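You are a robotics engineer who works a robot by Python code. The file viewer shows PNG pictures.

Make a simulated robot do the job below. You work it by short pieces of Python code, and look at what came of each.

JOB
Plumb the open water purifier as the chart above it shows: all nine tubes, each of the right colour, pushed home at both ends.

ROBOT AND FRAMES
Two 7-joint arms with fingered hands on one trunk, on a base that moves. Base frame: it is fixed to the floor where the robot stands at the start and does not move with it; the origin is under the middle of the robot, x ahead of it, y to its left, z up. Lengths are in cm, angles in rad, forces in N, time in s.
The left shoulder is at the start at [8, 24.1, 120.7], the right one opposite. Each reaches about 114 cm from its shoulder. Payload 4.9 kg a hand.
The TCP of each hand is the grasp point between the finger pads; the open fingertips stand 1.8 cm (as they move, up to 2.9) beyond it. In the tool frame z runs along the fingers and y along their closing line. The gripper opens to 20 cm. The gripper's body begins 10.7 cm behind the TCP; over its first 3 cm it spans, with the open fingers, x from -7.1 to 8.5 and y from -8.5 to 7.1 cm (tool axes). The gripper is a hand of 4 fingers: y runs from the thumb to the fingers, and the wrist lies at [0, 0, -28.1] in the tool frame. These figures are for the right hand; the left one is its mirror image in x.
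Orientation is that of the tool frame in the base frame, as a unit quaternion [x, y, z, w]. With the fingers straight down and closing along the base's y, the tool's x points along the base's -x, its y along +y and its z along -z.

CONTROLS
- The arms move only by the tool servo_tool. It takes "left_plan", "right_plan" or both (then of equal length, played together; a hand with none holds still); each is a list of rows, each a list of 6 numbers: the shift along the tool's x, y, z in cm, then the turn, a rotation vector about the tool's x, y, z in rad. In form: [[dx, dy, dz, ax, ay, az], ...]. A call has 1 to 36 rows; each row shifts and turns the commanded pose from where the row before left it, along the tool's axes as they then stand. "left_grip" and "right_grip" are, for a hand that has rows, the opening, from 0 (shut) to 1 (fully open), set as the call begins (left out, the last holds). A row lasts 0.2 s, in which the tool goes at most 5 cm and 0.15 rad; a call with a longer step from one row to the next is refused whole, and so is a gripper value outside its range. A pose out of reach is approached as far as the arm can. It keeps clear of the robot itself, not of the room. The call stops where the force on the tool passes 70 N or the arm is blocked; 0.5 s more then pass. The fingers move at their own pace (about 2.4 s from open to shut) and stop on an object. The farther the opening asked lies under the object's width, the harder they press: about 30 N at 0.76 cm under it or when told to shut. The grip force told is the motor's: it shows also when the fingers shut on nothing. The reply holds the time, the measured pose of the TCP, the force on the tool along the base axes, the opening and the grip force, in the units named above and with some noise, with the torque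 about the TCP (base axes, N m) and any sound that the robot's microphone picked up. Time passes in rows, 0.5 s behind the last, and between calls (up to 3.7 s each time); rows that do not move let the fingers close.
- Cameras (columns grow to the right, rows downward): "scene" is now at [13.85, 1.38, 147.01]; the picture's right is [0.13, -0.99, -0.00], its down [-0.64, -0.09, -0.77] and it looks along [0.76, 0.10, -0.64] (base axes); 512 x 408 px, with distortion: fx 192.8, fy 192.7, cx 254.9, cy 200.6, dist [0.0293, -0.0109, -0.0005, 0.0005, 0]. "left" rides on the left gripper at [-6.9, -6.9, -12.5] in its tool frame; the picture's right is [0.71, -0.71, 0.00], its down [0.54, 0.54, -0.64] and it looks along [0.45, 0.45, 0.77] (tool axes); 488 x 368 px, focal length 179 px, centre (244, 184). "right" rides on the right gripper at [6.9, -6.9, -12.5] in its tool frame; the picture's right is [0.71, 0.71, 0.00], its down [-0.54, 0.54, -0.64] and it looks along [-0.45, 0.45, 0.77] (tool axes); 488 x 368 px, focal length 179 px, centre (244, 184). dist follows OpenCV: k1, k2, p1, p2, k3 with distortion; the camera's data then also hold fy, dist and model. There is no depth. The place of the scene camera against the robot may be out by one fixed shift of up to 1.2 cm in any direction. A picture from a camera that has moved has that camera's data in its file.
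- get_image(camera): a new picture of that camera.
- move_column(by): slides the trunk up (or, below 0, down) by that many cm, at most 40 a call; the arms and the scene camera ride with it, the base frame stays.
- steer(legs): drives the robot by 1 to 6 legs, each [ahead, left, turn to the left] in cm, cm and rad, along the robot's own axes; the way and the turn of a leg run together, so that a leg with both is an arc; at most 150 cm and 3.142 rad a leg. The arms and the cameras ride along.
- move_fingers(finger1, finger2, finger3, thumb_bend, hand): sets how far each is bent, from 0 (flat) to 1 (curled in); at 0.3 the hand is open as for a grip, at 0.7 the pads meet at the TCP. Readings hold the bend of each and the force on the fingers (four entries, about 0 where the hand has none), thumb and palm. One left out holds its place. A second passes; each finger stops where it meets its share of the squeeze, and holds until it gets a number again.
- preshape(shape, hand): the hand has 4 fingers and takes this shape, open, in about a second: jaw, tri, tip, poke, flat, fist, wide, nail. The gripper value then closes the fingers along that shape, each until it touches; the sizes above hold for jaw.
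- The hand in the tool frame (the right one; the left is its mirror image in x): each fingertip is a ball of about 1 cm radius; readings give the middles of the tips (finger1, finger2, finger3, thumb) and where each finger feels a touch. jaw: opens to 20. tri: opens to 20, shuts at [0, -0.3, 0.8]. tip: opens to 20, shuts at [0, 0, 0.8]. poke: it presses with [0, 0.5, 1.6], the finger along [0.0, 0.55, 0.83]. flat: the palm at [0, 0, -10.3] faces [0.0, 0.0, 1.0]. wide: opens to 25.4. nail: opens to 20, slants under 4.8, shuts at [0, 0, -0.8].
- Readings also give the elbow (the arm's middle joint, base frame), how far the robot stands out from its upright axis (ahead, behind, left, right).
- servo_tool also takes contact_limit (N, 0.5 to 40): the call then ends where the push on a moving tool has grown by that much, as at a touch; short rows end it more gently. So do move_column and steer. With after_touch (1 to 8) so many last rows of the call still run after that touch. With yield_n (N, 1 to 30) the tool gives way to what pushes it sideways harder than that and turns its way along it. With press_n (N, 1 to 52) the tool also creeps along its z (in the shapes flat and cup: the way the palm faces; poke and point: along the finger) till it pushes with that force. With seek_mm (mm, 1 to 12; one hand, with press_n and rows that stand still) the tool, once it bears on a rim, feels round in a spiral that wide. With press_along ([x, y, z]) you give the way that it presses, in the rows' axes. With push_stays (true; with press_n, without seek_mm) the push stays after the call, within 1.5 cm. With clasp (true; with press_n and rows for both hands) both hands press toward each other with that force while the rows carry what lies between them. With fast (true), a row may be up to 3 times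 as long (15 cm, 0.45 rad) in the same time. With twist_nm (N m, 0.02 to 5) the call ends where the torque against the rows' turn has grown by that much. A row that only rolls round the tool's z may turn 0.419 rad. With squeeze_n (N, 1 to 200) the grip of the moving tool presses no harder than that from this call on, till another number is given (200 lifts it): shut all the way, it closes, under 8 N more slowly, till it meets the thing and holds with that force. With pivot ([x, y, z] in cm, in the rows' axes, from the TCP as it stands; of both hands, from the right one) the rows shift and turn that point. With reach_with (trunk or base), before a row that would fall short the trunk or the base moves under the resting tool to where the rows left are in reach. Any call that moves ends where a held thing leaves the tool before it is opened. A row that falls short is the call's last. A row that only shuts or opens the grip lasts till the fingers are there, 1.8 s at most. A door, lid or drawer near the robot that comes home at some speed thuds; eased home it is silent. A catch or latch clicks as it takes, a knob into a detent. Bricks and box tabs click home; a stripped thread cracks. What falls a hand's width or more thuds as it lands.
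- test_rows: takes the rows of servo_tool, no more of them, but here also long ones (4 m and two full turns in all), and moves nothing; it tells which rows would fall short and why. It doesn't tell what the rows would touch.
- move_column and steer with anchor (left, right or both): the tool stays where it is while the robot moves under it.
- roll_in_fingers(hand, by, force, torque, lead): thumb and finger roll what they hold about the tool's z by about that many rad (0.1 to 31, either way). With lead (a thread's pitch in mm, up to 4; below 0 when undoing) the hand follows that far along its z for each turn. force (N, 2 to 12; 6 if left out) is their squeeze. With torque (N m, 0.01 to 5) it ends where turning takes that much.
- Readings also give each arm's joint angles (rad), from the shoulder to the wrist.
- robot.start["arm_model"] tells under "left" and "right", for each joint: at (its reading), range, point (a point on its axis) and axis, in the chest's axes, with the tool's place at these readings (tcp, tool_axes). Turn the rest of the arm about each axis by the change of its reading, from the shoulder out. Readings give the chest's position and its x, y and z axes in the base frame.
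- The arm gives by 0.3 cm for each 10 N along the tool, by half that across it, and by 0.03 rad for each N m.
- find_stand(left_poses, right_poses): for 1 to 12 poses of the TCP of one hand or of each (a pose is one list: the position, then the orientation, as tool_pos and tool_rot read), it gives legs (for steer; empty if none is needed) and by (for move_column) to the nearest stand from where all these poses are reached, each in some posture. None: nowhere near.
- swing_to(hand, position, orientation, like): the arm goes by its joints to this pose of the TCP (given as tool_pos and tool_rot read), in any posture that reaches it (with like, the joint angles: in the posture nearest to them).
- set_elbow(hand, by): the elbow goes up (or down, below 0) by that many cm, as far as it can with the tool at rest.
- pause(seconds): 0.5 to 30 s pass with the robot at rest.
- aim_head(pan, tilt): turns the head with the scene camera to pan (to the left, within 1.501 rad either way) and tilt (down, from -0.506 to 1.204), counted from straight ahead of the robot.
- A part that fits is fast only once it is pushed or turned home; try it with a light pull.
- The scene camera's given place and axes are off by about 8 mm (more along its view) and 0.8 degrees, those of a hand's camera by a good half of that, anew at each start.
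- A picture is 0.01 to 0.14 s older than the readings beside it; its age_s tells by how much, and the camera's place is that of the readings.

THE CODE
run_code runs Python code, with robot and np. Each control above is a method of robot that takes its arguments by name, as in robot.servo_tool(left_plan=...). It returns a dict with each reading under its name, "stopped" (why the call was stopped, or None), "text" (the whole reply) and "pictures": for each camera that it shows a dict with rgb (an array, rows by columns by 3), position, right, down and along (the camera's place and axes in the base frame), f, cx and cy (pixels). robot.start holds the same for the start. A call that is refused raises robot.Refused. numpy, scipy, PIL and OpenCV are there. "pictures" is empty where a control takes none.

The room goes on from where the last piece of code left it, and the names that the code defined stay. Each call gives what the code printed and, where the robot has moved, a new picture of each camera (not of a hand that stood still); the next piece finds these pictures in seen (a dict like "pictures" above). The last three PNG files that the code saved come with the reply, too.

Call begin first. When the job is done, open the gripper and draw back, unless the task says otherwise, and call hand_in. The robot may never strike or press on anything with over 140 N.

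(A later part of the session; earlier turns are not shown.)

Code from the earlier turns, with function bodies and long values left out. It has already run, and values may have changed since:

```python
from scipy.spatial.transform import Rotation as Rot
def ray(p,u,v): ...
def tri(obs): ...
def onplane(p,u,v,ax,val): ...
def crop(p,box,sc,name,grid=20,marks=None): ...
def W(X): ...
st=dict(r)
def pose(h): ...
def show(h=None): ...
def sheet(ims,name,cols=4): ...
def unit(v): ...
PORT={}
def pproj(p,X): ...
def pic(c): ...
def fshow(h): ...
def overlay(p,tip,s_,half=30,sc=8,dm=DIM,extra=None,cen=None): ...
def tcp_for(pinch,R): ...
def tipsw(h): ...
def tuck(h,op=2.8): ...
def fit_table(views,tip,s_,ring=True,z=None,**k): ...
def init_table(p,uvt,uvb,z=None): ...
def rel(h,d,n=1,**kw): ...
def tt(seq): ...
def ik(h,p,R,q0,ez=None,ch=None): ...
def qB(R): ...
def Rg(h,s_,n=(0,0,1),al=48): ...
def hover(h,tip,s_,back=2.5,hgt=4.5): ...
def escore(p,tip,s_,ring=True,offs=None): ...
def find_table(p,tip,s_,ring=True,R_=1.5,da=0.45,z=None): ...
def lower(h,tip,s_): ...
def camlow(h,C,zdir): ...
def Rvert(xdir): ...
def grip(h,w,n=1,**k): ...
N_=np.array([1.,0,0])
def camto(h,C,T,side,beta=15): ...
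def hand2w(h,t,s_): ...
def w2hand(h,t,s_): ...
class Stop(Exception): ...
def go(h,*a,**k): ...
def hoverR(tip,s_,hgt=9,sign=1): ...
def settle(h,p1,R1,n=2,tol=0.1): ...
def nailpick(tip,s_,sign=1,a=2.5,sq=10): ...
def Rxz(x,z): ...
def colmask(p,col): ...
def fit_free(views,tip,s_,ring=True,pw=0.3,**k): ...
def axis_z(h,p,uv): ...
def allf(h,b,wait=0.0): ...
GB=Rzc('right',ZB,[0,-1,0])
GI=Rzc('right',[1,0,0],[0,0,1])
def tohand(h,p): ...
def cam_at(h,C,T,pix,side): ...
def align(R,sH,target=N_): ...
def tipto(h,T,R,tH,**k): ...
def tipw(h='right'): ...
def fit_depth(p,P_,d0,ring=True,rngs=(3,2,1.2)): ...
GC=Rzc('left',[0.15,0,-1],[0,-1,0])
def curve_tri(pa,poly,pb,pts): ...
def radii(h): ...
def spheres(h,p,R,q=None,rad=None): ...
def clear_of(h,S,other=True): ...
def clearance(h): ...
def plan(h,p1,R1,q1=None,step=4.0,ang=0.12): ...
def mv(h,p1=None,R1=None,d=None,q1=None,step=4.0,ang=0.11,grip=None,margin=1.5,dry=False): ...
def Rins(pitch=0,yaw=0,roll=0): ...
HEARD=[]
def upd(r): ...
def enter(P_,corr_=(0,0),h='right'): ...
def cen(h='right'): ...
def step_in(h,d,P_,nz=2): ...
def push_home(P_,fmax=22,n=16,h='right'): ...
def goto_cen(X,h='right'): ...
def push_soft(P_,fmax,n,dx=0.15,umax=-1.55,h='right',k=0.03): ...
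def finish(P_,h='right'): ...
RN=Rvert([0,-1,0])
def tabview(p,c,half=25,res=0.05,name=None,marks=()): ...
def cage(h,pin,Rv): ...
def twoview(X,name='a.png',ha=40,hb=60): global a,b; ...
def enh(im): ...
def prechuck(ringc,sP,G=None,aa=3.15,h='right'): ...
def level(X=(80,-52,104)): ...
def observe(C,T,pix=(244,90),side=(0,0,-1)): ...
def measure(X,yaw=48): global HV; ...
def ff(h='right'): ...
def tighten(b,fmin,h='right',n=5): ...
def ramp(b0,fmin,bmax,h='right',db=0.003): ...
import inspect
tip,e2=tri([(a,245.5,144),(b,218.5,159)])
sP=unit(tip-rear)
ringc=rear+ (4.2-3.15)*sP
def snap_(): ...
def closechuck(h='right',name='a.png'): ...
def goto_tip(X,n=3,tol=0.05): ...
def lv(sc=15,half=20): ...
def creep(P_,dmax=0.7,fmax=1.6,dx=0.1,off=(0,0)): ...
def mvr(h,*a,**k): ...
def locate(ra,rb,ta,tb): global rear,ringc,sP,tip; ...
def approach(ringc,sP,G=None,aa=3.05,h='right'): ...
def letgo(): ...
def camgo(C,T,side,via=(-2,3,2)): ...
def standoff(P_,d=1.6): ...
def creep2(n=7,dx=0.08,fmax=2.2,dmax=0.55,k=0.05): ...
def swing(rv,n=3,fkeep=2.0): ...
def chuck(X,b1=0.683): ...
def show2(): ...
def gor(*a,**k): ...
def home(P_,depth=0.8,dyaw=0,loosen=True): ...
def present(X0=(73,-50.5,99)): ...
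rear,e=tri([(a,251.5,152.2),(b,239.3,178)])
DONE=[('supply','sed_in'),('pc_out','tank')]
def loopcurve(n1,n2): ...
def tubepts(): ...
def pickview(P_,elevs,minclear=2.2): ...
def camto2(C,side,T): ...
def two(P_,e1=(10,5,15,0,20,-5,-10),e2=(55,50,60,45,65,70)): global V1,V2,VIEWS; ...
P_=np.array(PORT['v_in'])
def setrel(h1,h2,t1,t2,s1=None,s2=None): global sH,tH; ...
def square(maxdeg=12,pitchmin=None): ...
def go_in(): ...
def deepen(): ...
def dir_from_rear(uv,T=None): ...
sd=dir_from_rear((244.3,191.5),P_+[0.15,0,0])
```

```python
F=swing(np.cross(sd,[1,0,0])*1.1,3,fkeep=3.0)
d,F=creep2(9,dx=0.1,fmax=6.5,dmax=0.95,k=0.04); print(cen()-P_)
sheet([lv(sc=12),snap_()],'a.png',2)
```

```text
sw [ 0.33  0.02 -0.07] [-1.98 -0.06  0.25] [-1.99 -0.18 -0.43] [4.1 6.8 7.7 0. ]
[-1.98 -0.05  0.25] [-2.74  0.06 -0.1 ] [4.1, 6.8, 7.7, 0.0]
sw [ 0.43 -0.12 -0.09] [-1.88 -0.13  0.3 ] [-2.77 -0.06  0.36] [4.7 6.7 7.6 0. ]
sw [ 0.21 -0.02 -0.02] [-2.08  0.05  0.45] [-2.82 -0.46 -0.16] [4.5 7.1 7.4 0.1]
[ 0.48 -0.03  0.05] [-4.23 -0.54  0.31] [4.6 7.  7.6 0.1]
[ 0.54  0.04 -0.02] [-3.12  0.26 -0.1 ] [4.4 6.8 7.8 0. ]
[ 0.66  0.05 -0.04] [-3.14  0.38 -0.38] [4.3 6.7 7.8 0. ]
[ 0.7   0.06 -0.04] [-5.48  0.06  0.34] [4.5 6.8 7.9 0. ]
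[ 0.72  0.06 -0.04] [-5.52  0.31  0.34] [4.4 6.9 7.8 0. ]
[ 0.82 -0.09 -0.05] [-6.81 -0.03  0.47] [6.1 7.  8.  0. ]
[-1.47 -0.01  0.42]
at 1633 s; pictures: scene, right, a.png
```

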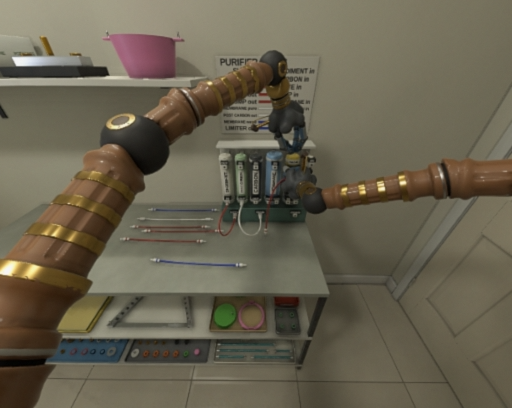

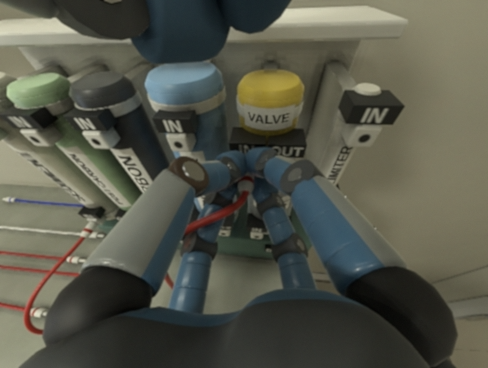

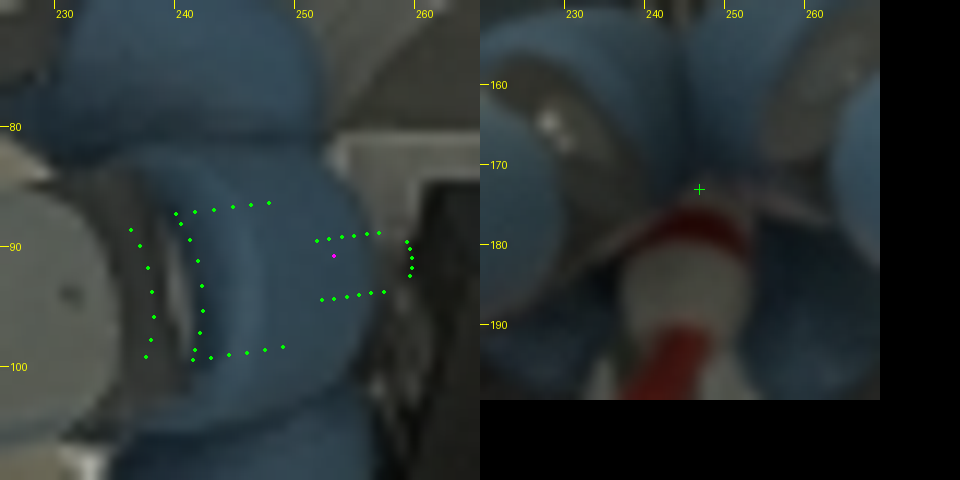

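```python
print(clear_of('left',spheres('left',*pose('left'))))
p,R=pose('left'); mv('left',d=[0.5,1.5,2],step=1,margin=0)
def home(P_,depth=0.8,dyaw=0,loosen=True):
    if loosen: allf('right',0.668,0.5)
    X=P_+[-(4.05-depth),0,0.03]
    c=cen(); rel('right',[0,X[1]-c[1],X[2]-c[2]],1)
    if dyaw:
        p,R=pose('right'); Rn=Rot.from_rotvec(np.radians([0,0,dyaw])).as_matrix()@R; gor('right',X-Rn@np.array([0,0,0.85]),Rn,step=0.4)
    goto_cen(X); goto_cen(X); upd(robot.pause(seconds=0.5)); ims=[snap_(),lv(sc=10)]
    HEARD.clear()
    allf('right',0.71,0.8); F=W(st['right_mean force']); print(ff(),radii('right'),F,HEARD); ims.append(snap_())
    if ff().min()>3: F=push_soft(P_,20,12,dx=0.15,umax=-2.1)
    ims.append(lv(sc=10)); print(HEARD)
    sheet(ims,'a.png',4)
    if HEARD:
        ok=finish(P_); print('held',ok)
        if ok:
            rel('right',[-1.5,0,0.1],3); rel('right',[-2,0,0.2],3); upd(robot.pause(seconds=0.5))
            overlay(pic('left'),P_+[1.4,0,0],N_,extra=[P_],cen=P_+[-1.3,0,0],half=22,sc=10).save('b.png')
        return ok
    return False
ok=home(P_,0.8)
```

```text
{'table': np.float64(40.92630966356219), 'shelf': np.float64(17.412757938204482), 'pur': np.float64(4.2035650259563395), 'wall': np.float64(17.255025479702784), 'hand': np.float64(2.9988850300949217)}
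[8.6 8.8 7.3 8.2] [1.03 1.65 1.43 0.84] [-7.12 -0.45  1.34] []
[-3.52  0.12  0.18] [-9.47 -1.5   2.45] [14.1, 8.1, 7.6, 7.0]
[-3.49  0.12  0.21] [-12.32  -1.48   1.69] [14.1, 8.6, 8.2, 7.3]
[-3.3  -0.17  0.12] [-14.56  -1.11   1.13] [14.4, 9.2, 8.8, 7.6]
[-3.26 -0.1   0.28] [-15.76  -1.28   1.4 ] [14.3, 9.5, 9.0, 7.9]
heard snap
[-2.88  0.03  0.38] [-11.9   -0.18   0.84] [12.5, 8.3, 8.8, 7.3]
['snap']
[-2.86  0.03  0.4 ] [-12.62  -0.53   0.89] [12.9, 8.6, 9.1, 7.6]
[-2.86  0.03  0.39] [-15.35  -0.01   2.3 ] [13.6, 8.5, 9.4, 8.4]
[-2.87  0.02  0.41] [-9.51  0.97  1.27] [11.6, 7.7, 9.0, 7.4]
[-2.91 -0.    0.42] [-4.01  1.92  0.45] [10.6, 6.1, 7.7, 6.9]
[-2.92  0.    0.42] [-1.19  0.77  0.93] [9.7, 5.8, 7.3, 6.6]
[-2.97 -0.16  0.15] [3.82 0.97 1.77] [8.6, 4.5, 6.1, 5.9]
pull 3.816590078967832 moved -0.11595915473438367
held True
at 1657 s; pictures: scene, right, left, a.png, b.png
```

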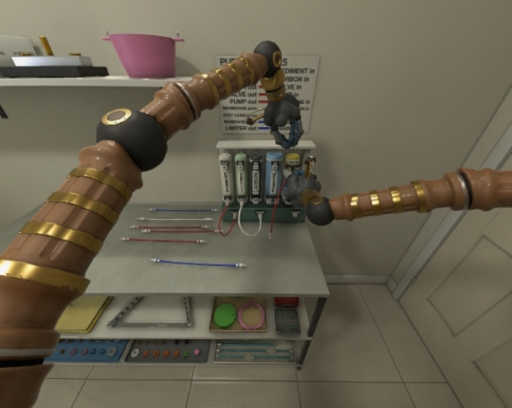

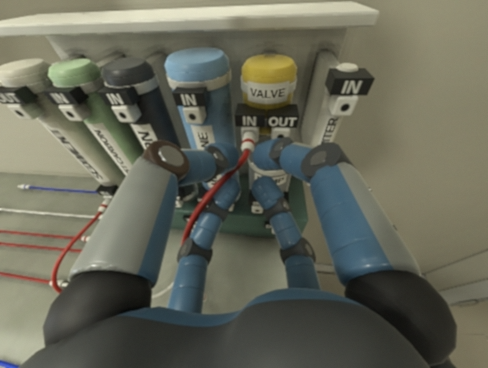

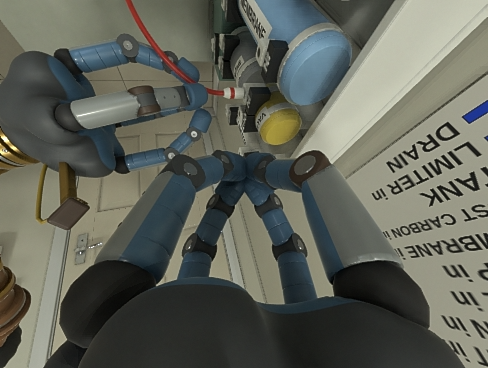

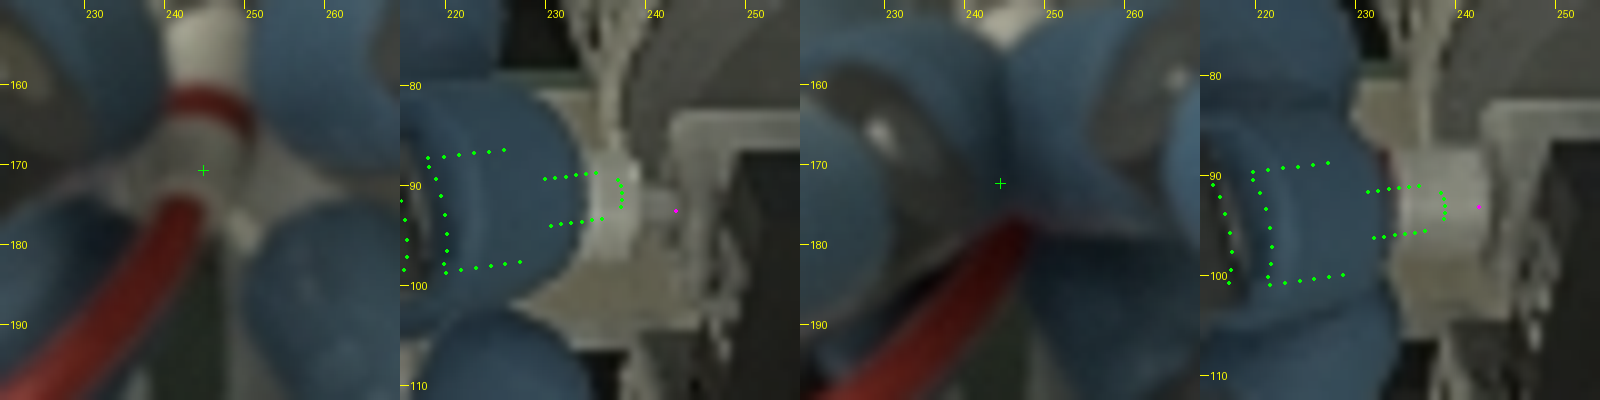

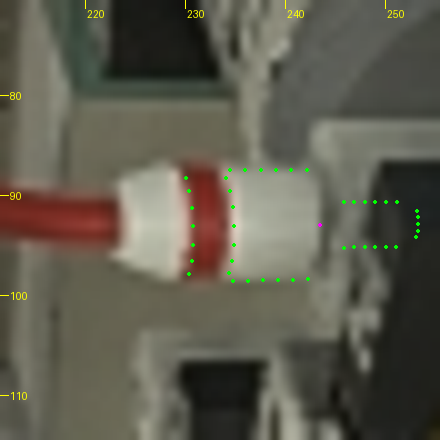

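```python
mvr('left',d=[-6,8,3],step=2)
grip('right',6,2); mvr('right',d=[-6,-1,1],step=1.2,margin=0.3); mvr('right',d=[-9,-3,0],step=1.5,margin=0.3)
mvr('left',[78,-50,112],RN,step=3); upd(robot.pause(seconds=1))
a=pic('left'); b=pic('right'); crop(a,(200,40,488,260),3,'a.png',grid=20); crop(pic('scene'),(190,130,350,290),5,'c.png',grid=20)
```

```text
at 1669 s; pictures: scene, right, left, a.png, c.png
```

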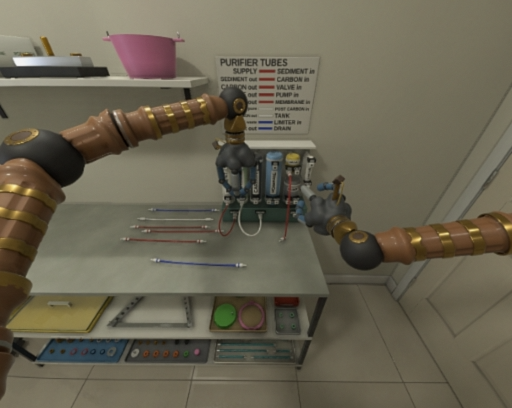

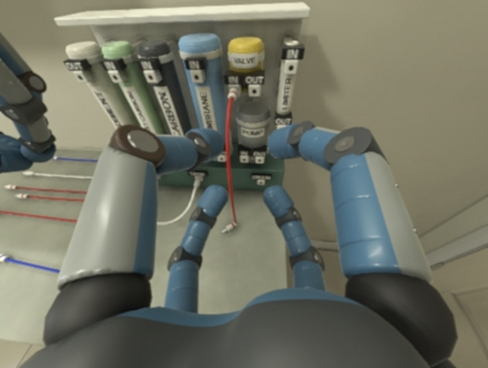

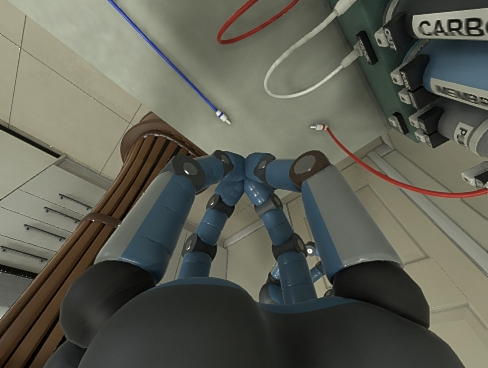

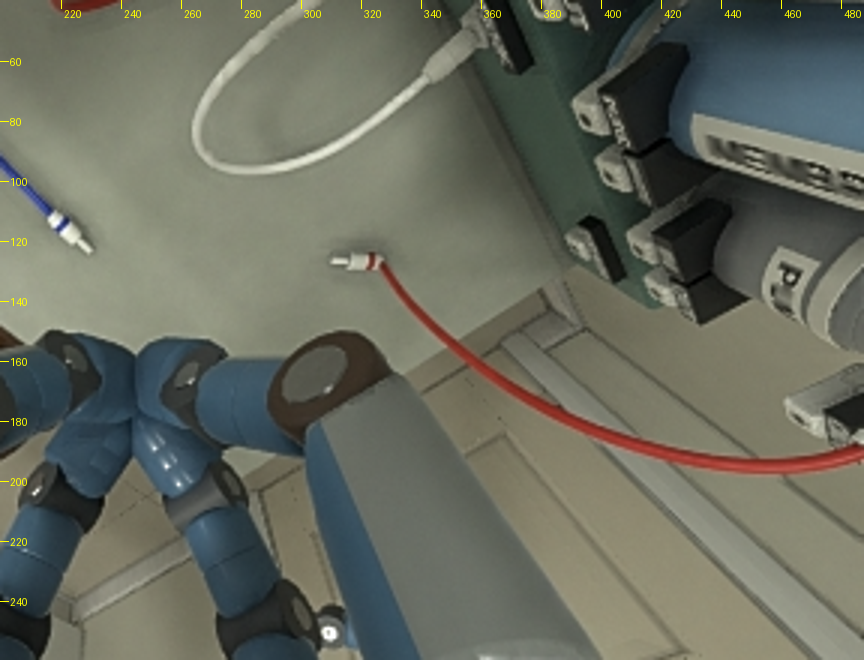

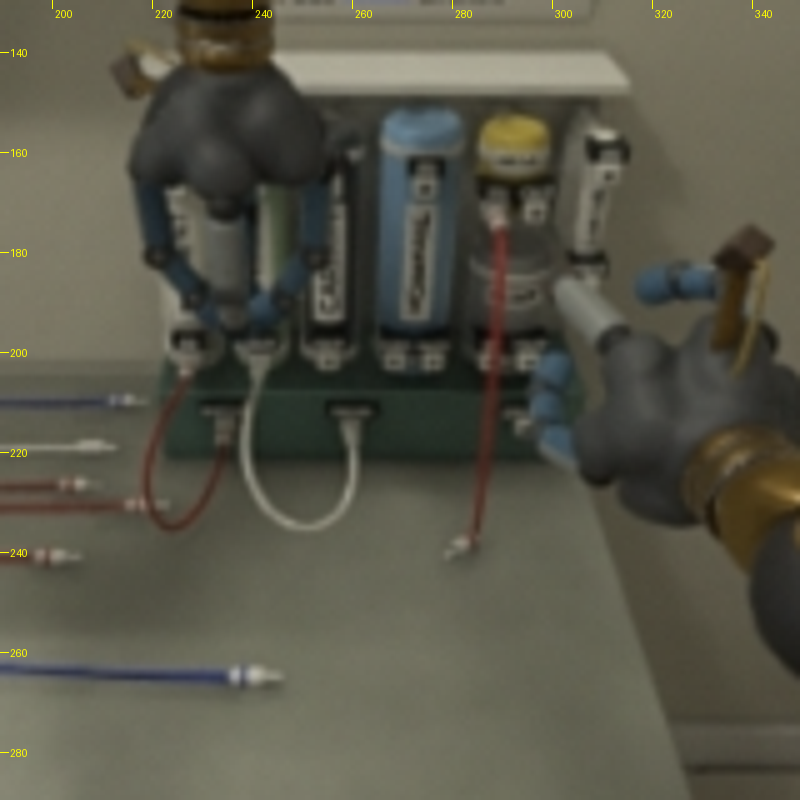

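```python
poly=[(488,190),(470,194),(450,195),(425,192),(400,184),(375,172),(355,158),(338,142),(327,127)]
print(curve_tri(a,poly,b,[(231,110),(230,125),(229,150),(229,175),(231,200),(234,220)]))
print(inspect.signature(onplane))
def onv(p,uv,v):
    o,d=ray(p,*uv); return o+d*(v-o[1])/d[1]
print(np.array([onv(a,q,-71) for q in poly]))
for X in ([87,-71,104.5],[80,-64,114]):
    print(X,ik('left',np.array(X,float),GC) if False else '',end=' '); mv('left',X,GC,dry=True)
```

```text
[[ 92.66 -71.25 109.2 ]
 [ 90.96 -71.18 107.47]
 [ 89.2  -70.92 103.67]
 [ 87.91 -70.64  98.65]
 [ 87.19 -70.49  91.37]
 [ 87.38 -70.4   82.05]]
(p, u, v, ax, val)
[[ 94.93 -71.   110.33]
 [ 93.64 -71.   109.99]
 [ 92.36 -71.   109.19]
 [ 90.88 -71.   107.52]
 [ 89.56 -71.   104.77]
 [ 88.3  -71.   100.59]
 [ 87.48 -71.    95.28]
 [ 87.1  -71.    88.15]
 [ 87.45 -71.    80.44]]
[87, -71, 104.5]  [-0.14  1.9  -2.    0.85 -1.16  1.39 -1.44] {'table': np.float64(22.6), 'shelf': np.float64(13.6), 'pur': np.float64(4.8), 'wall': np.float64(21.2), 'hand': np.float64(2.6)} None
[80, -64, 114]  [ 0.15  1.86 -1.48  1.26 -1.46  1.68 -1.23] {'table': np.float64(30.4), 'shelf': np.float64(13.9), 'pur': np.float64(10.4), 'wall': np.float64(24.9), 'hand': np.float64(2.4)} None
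at 1673 s; pictures: scene
```

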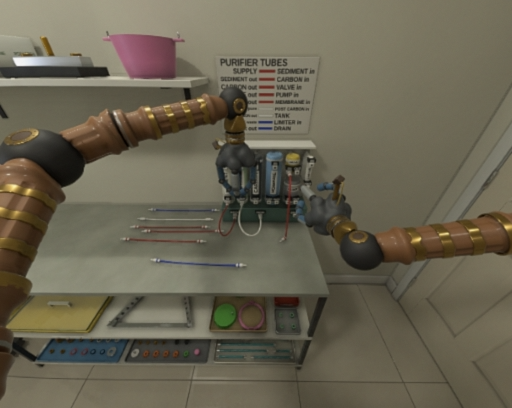

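```python
def Rpitch(R,deg): return Rot.from_rotvec([0,np.radians(deg),0]).as_matrix()@R
GD=Rpitch(GC,-38); print(GD[:,2])
mvr('right',[66,-84,104],GB,step=3)
def straddle_pre(Xt,G=None):
    G=GD if G is None else G
    tcp=np.array(Xt,float)+G[:,2]*1.6
    mvr('left',tcp-G[:,2]*14,G,step=3); grip('left',5.2,4,squeeze_n=30)
    mvr('left',tcp-G[:,2]*6.5,G,step=2); upd(robot.pause(seconds=0.5)); p=pic('left')
    crop(p,(150,70,340,240),4,'a.png',grid=20,marks=pproj(p,np.array(Xt,float))); return tcp
tcp=straddle_pre([89.3,-70.95,104])
```

```text
[ 0.73  0.   -0.69]
at 1688 s; pictures: scene, right, left, a.png
```

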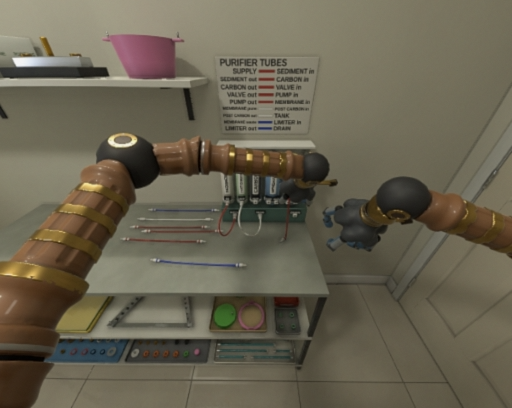

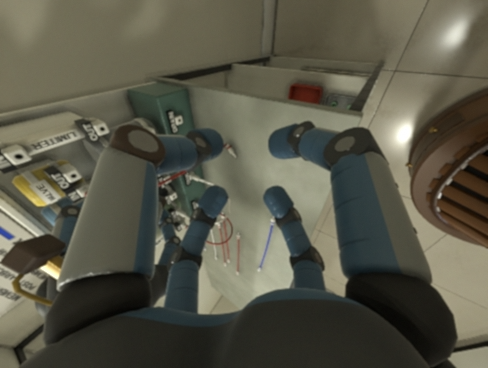

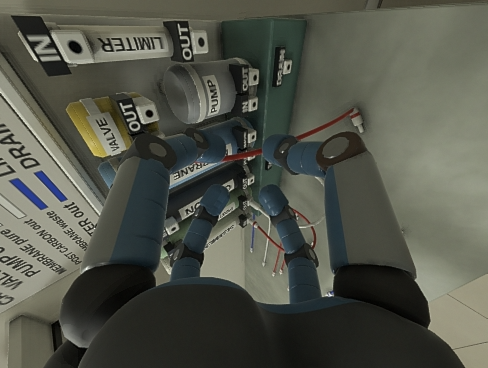

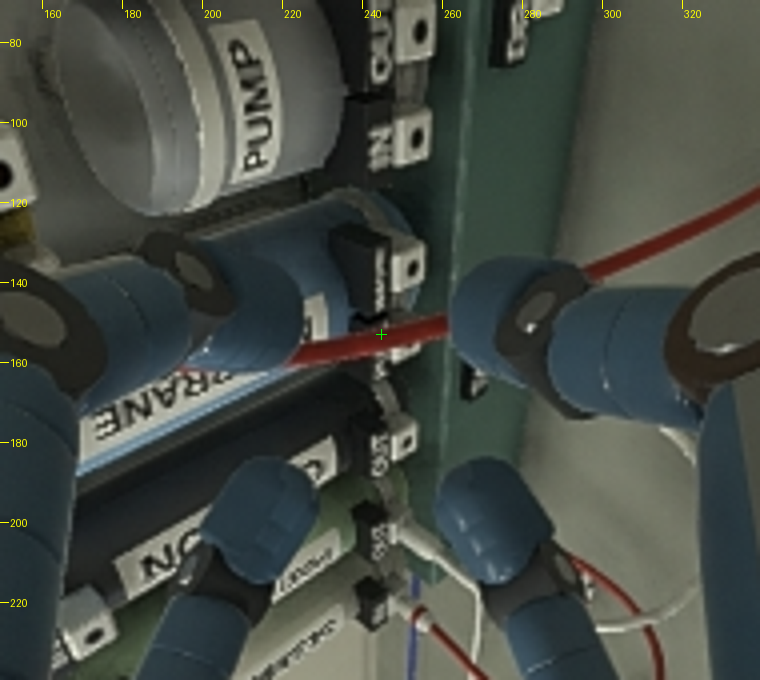

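```python
def straddle(tcp,G=None):
    G=GD if G is None else G
    gor('left',tcp,G,step=1.2,contact_limit=6)
    grip('left',0.9,5); allf('left',0.697,0.5); fshow('left')
    return crop(pic('left'),(150,90,340,260),3,None,grid=20)
straddle(tcp).save('b.png')
mvr('left',[85,-70,107],Rpitch(GC,-25),step=1,ang=0.06); mvr('left',[80,-66,109],GC,step=1,ang=0.06); upd(robot.pause(seconds=1.5)); show('left')
mvr('right',[62,-70,97],GB,grip=12); upd(robot.pause(seconds=1.5))
twoview([71.5,-64.5,95],ha=45,hb=45)
```

```text
[0.68, 0.68, 0.68, 0.69] [[-1.31, 0.02, 0.86], [-0.01, 1.34, 0.86], [1.29, -0.02, 0.93], [-0.08, -1.3, 0.76]] [0.0, 0.1, 0.0, 0.1, 0.1, 0.0] 0.36 {}
left p [ 80.28 -66.24 108.95] x [-0.7   0.71 -0.1 ] y [0.7  0.71 0.1 ] z [ 0.15 -0.   -0.99] F [ 4.16 -1.72  0.7 ] w 0.45 ff 0.1 
   q [ 0.13  1.81 -1.51  1.29 -1.5   1.63 -1.19] elbow [ 56.36 -29.63 131.37]
t 1700.2 base [  4.45 -55.33] 0.003 chest z 120.72
at 1703 s; pictures: scene, right, left, b.png, a.png
```

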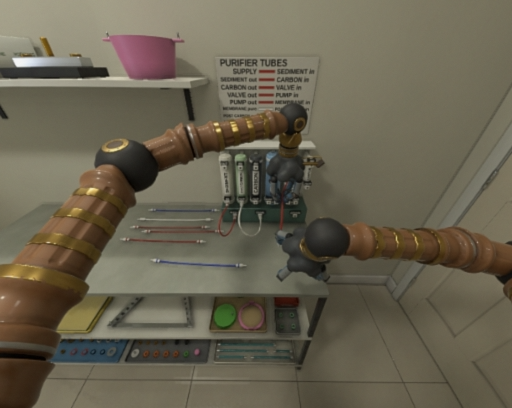

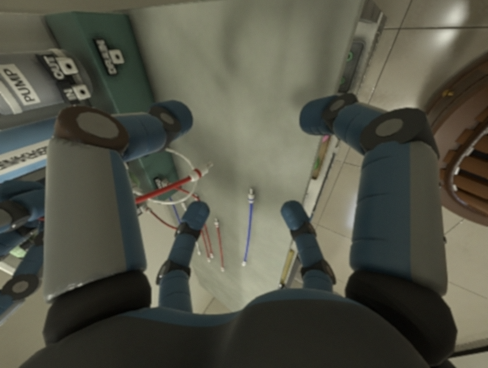

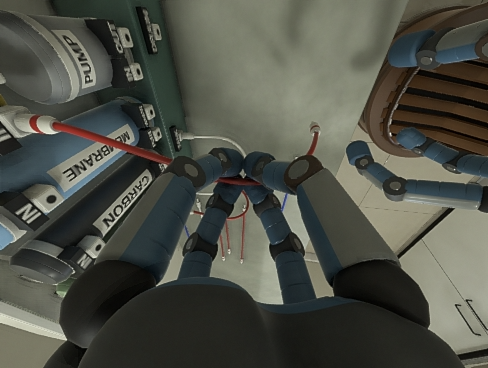

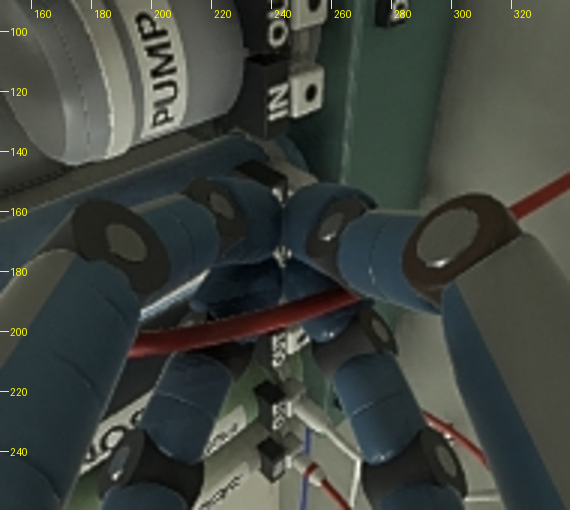

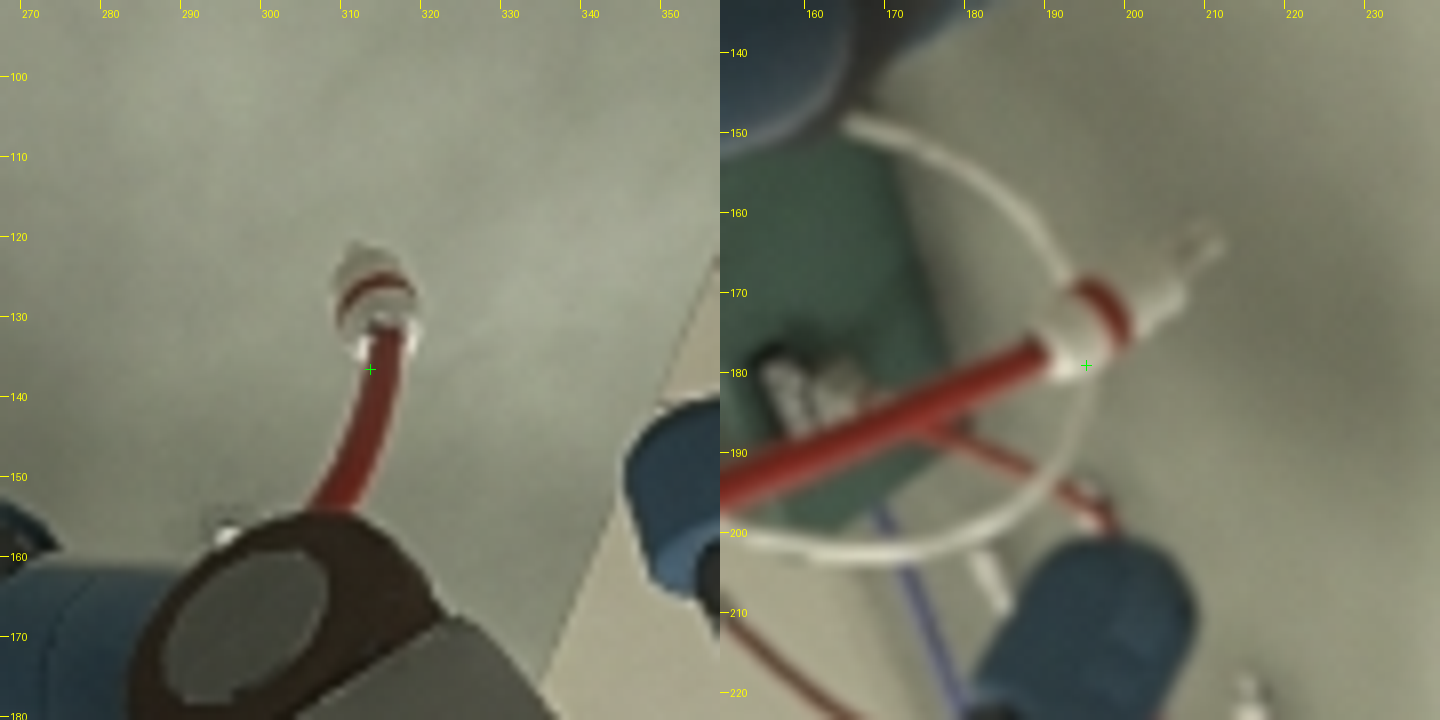

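```python
print(W(st['left_wrist_force']))
rel('left',[1.0,-0.3,0.1],3); upd(robot.pause(seconds=1.5)); print(W(st['left_mean force']))
twoview([72.5,-66,94],ha=25,hb=30)
```

```text
[ 4.05 -1.46 -0.4 ]
[-0.35  0.03 -0.38]
at 1706 s; pictures: scene, left, a.png
```

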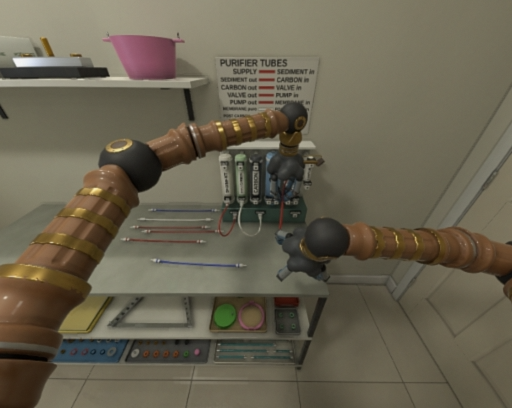

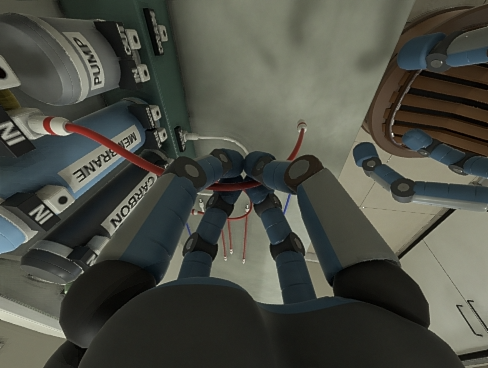

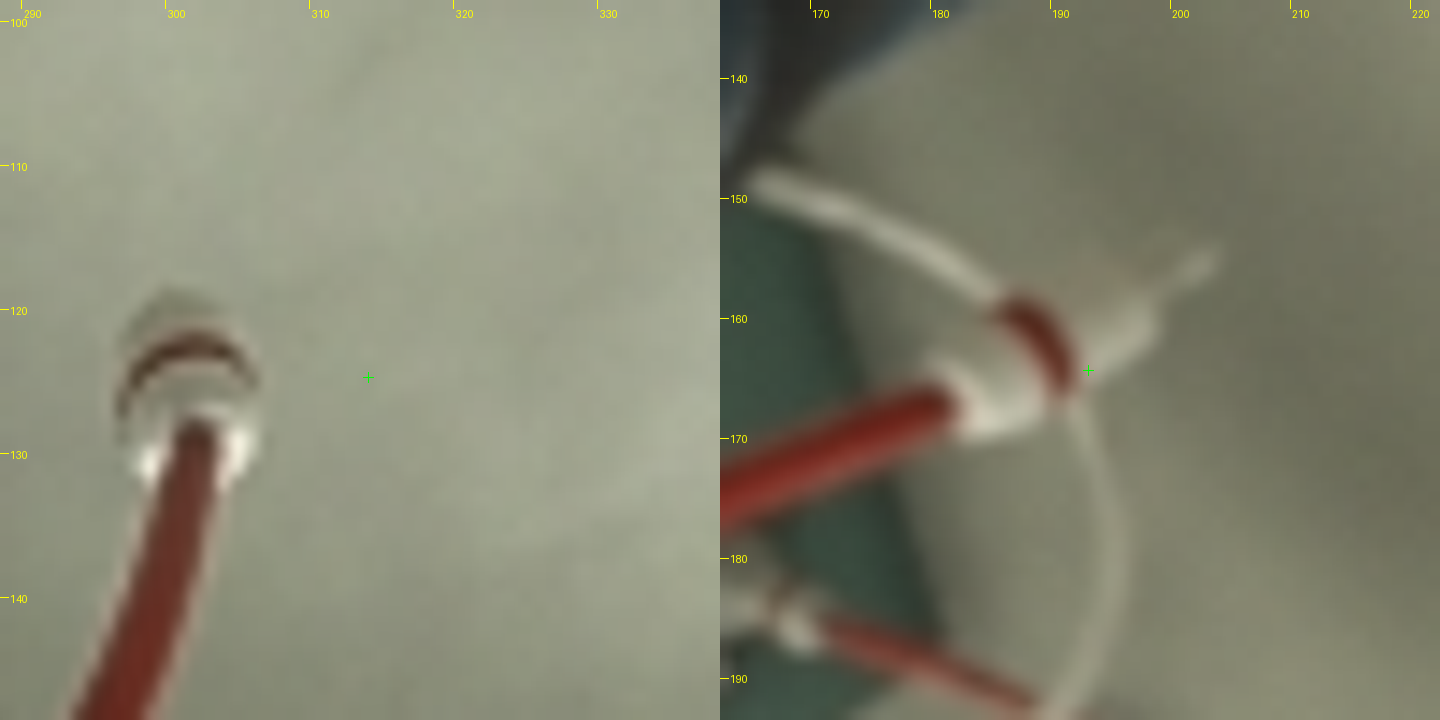

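```python
locate((302,129.3),(180.8,167),(300,120),(203,155))
if sP[2]<-0.9 and abs(np.linalg.norm(rear-tip)-4.1)<0.6: approach(ringc,sP,aa=3.2)
print(clear_of('right',spheres('right',*pose('right'))))
```

```text
[ 74.24 -65.46  94.83] [array([0.1, 0.4]), array([-0.1, -0.4])] [ 74.11 -65.24  90.47] [array([0.1, 0.4]), array([-0.1, -0.5])] 4.369160482870914
[-0.03  0.05 -1.  ] [ 74.21 -65.41  93.78]
[ 74.11 -65.37  93.84]
{'table': np.float64(11.388314460148198), 'shelf': np.float64(43.4802050710461), 'pur': np.float64(20.399540257757085), 'wall': np.float64(37.69954025775708), 'hand': np.float64(5.179701477721624)}
at 1713 s; pictures: scene, right, b.png, a.png
```

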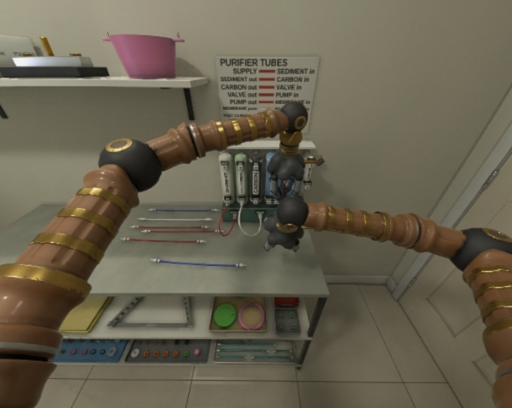

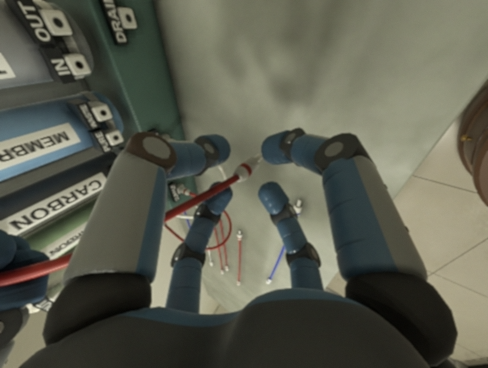

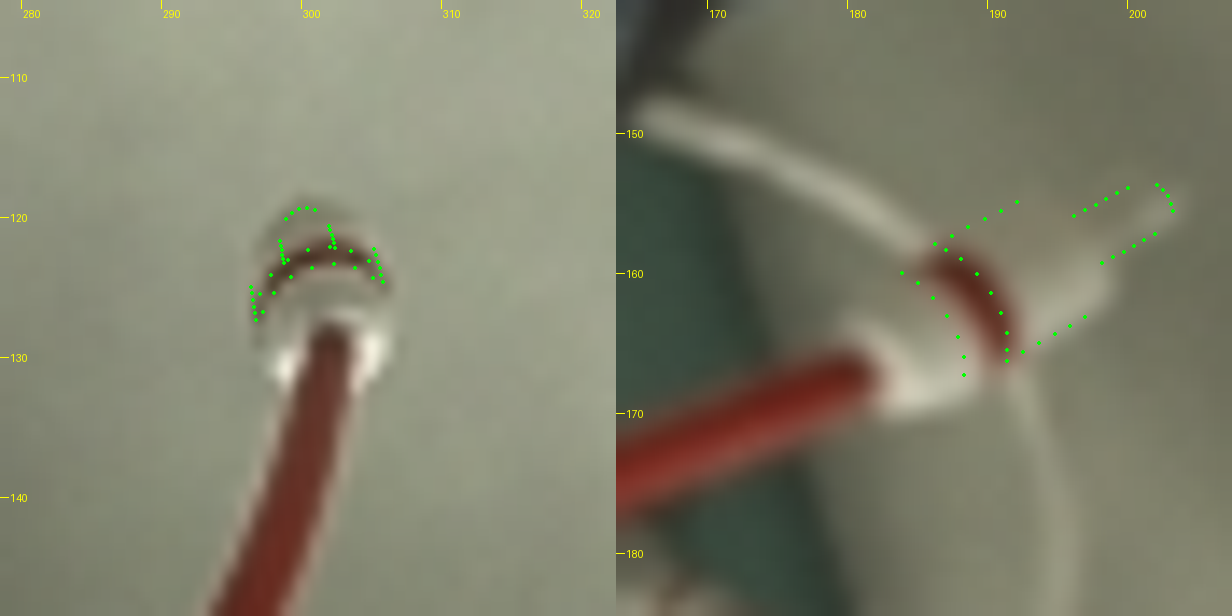

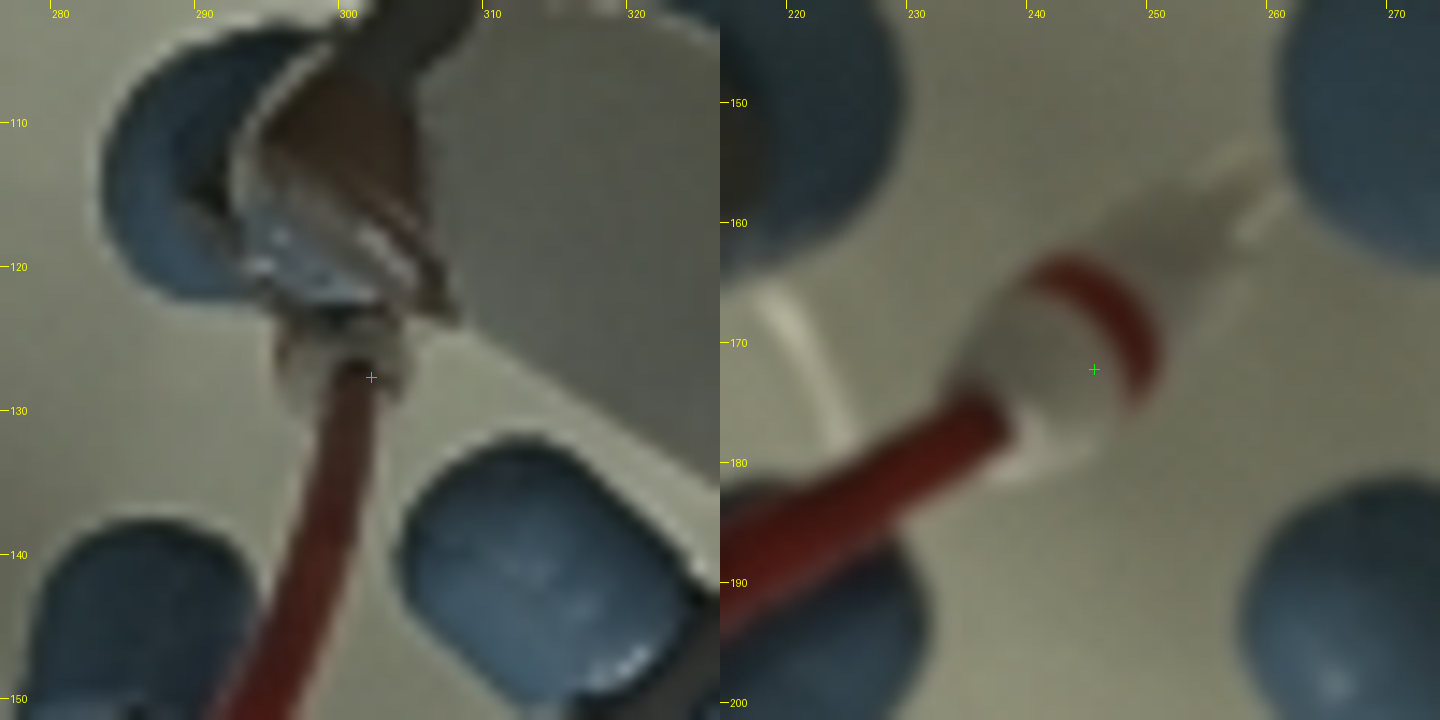

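```python
rear,e=tri([(a,301.2,128.2),(b,236.3,177)]); X=rear+1.05*sP; print(rear,e,X-cen())
chuck(X)
```

```text
[ 74.38 -65.63  94.99] [array([0.3, 0.8]), array([-0.3, -1.4])] [ 0.24 -0.21  0.11]
[3.6 4.5 4.7 5.3] [1.5  1.5  1.54 1.52] [[0.73, 0.06, 1.05], [-0.02, 0.67, 1.17], [-0.72, -0.13, 0.83], [-0.07, -0.75, 0.7]]
[3.5 4.4 4.8 5.5] [1.5  1.5  1.54 1.52] [[0.77, 0.12, 1.1], [-0.01, 0.66, 1.03], [-0.7, -0.09, 0.78], [-0.04, -0.78, 0.82]]
at 1720 s; pictures: scene, right, a.png
```

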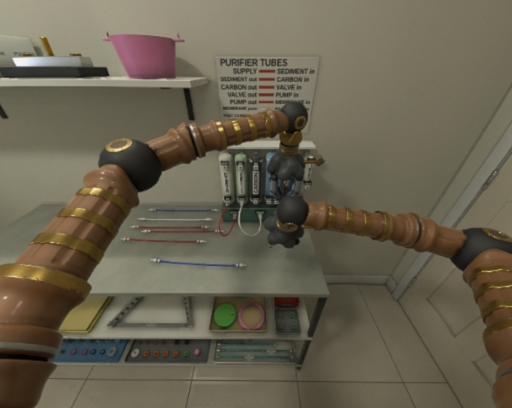

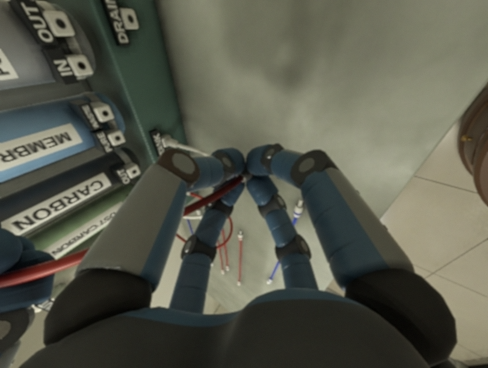

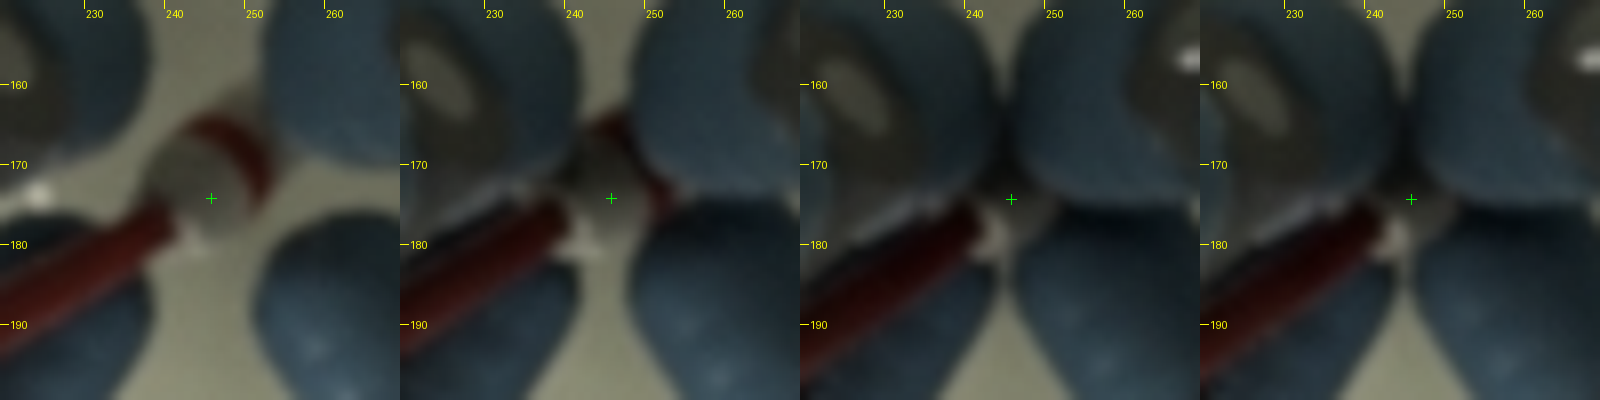

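```python
grip('left',6,4); mvr('left',d=[0,0,7],step=1.5); mvr('left',[76,-42,116],RN,step=3); grip('left',1.0,4)
DONE.append(('v_in','c_out')); DONE_=DONE.pop()
def GRoll(roll,pitch=0,yaw=0):
    return Rot.from_rotvec([0,0,np.radians(yaw)]).as_matrix()@Rot.from_rotvec([0,np.radians(pitch),0]).as_matrix()@Rot.from_rotvec([np.radians(roll),0,0]).as_matrix()@GI
print(GRoll(90)@unit([1,-1,0]))
P_=np.array(PORT['c_out']); tH=np.array([0.65,0.65,4.1]); sH=unit(tH-[0,0,0.85]); GA_=GRoll(75,-6,4)
mvr('right',[80,-63,97],GRoll(85,25,0),step=2); print(ff())
mvr('right',[84,-59,97],GA_,step=2); print(ff())
mv('right',P_+[-1.8,0,0]-GA_@tH,GA_,dry=True)
crop(pic('scene'),(190,130,350,290),5,'c.png',grid=20)
```

```text
[ 0. -1.  0.]
[3.5 4.2 4.6 5.1]
[3.5 4.2 4.5 5.1]
[ 0.42  1.39 -2.06  1.71 -0.48 -1.4  -0.57] {'table': np.float64(6.4), 'shelf': np.float64(43.1), 'pur': np.float64(3.7), 'wall': np.float64(21.0), 'hand': np.float64(17.2)} None
at 1736 s; pictures: scene, right, left, c.png
```

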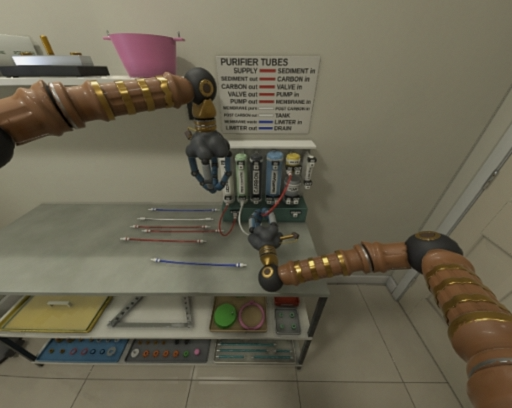

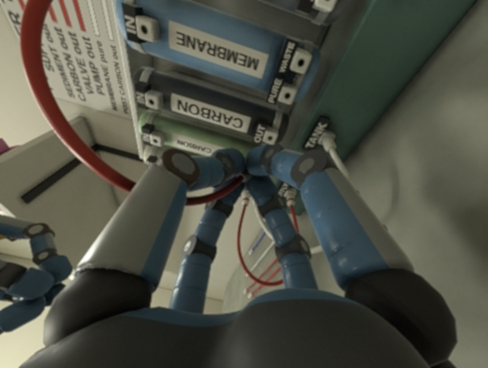

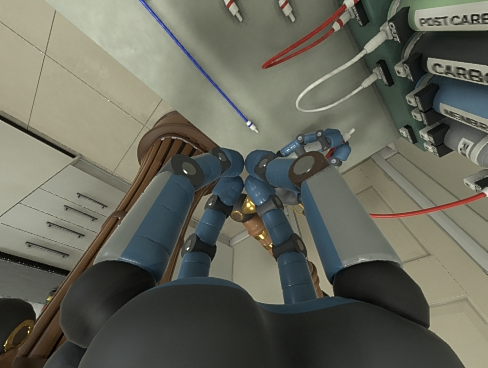

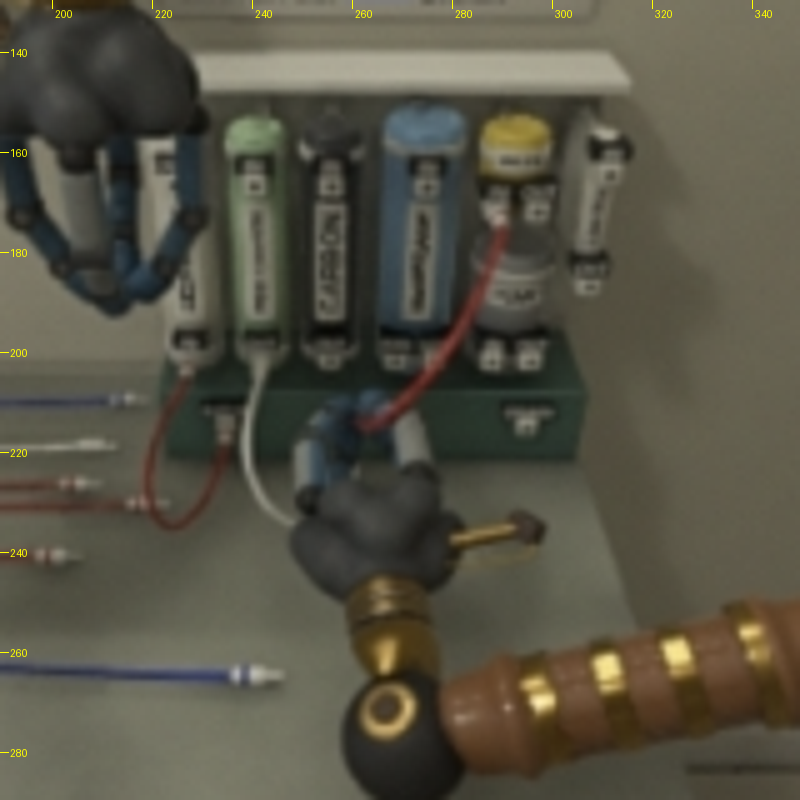

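```python
standoff(P_,1.8)
two(P_,e1=(15,20,10,25,5),e2=(55,50,60,45,65))
```

```text
[-1.92 -0.07  0.02] [3.5 4.1 4.4 5.1]
view (25, 24, 26, 0.4, np.float64(2.9)) [ 90.35 -50.34 103.92]
view (55, 24, 26, 0.4, np.float64(5.6)) [ 90.35 -56.09 105.59]
[0.68, 0.68, 0.68, 0.67] [[1.5, -0.08, 0.84], [0.01, 1.5, 0.8], [-1.54, -0.06, 0.79], [-0.03, -1.52, 0.83]] [3.4, 4.1, 4.6, 0.0, 5.1, 0.0] 0.56 {'right_touch': [[0.7, 0.09, 0.96], [0.02, 0.69, 1.06], [-0.7, -0.13, 0.87], [-0.11, -0.82, 0.81]]}
at 1747 s; pictures: scene, right, left, a.png
```

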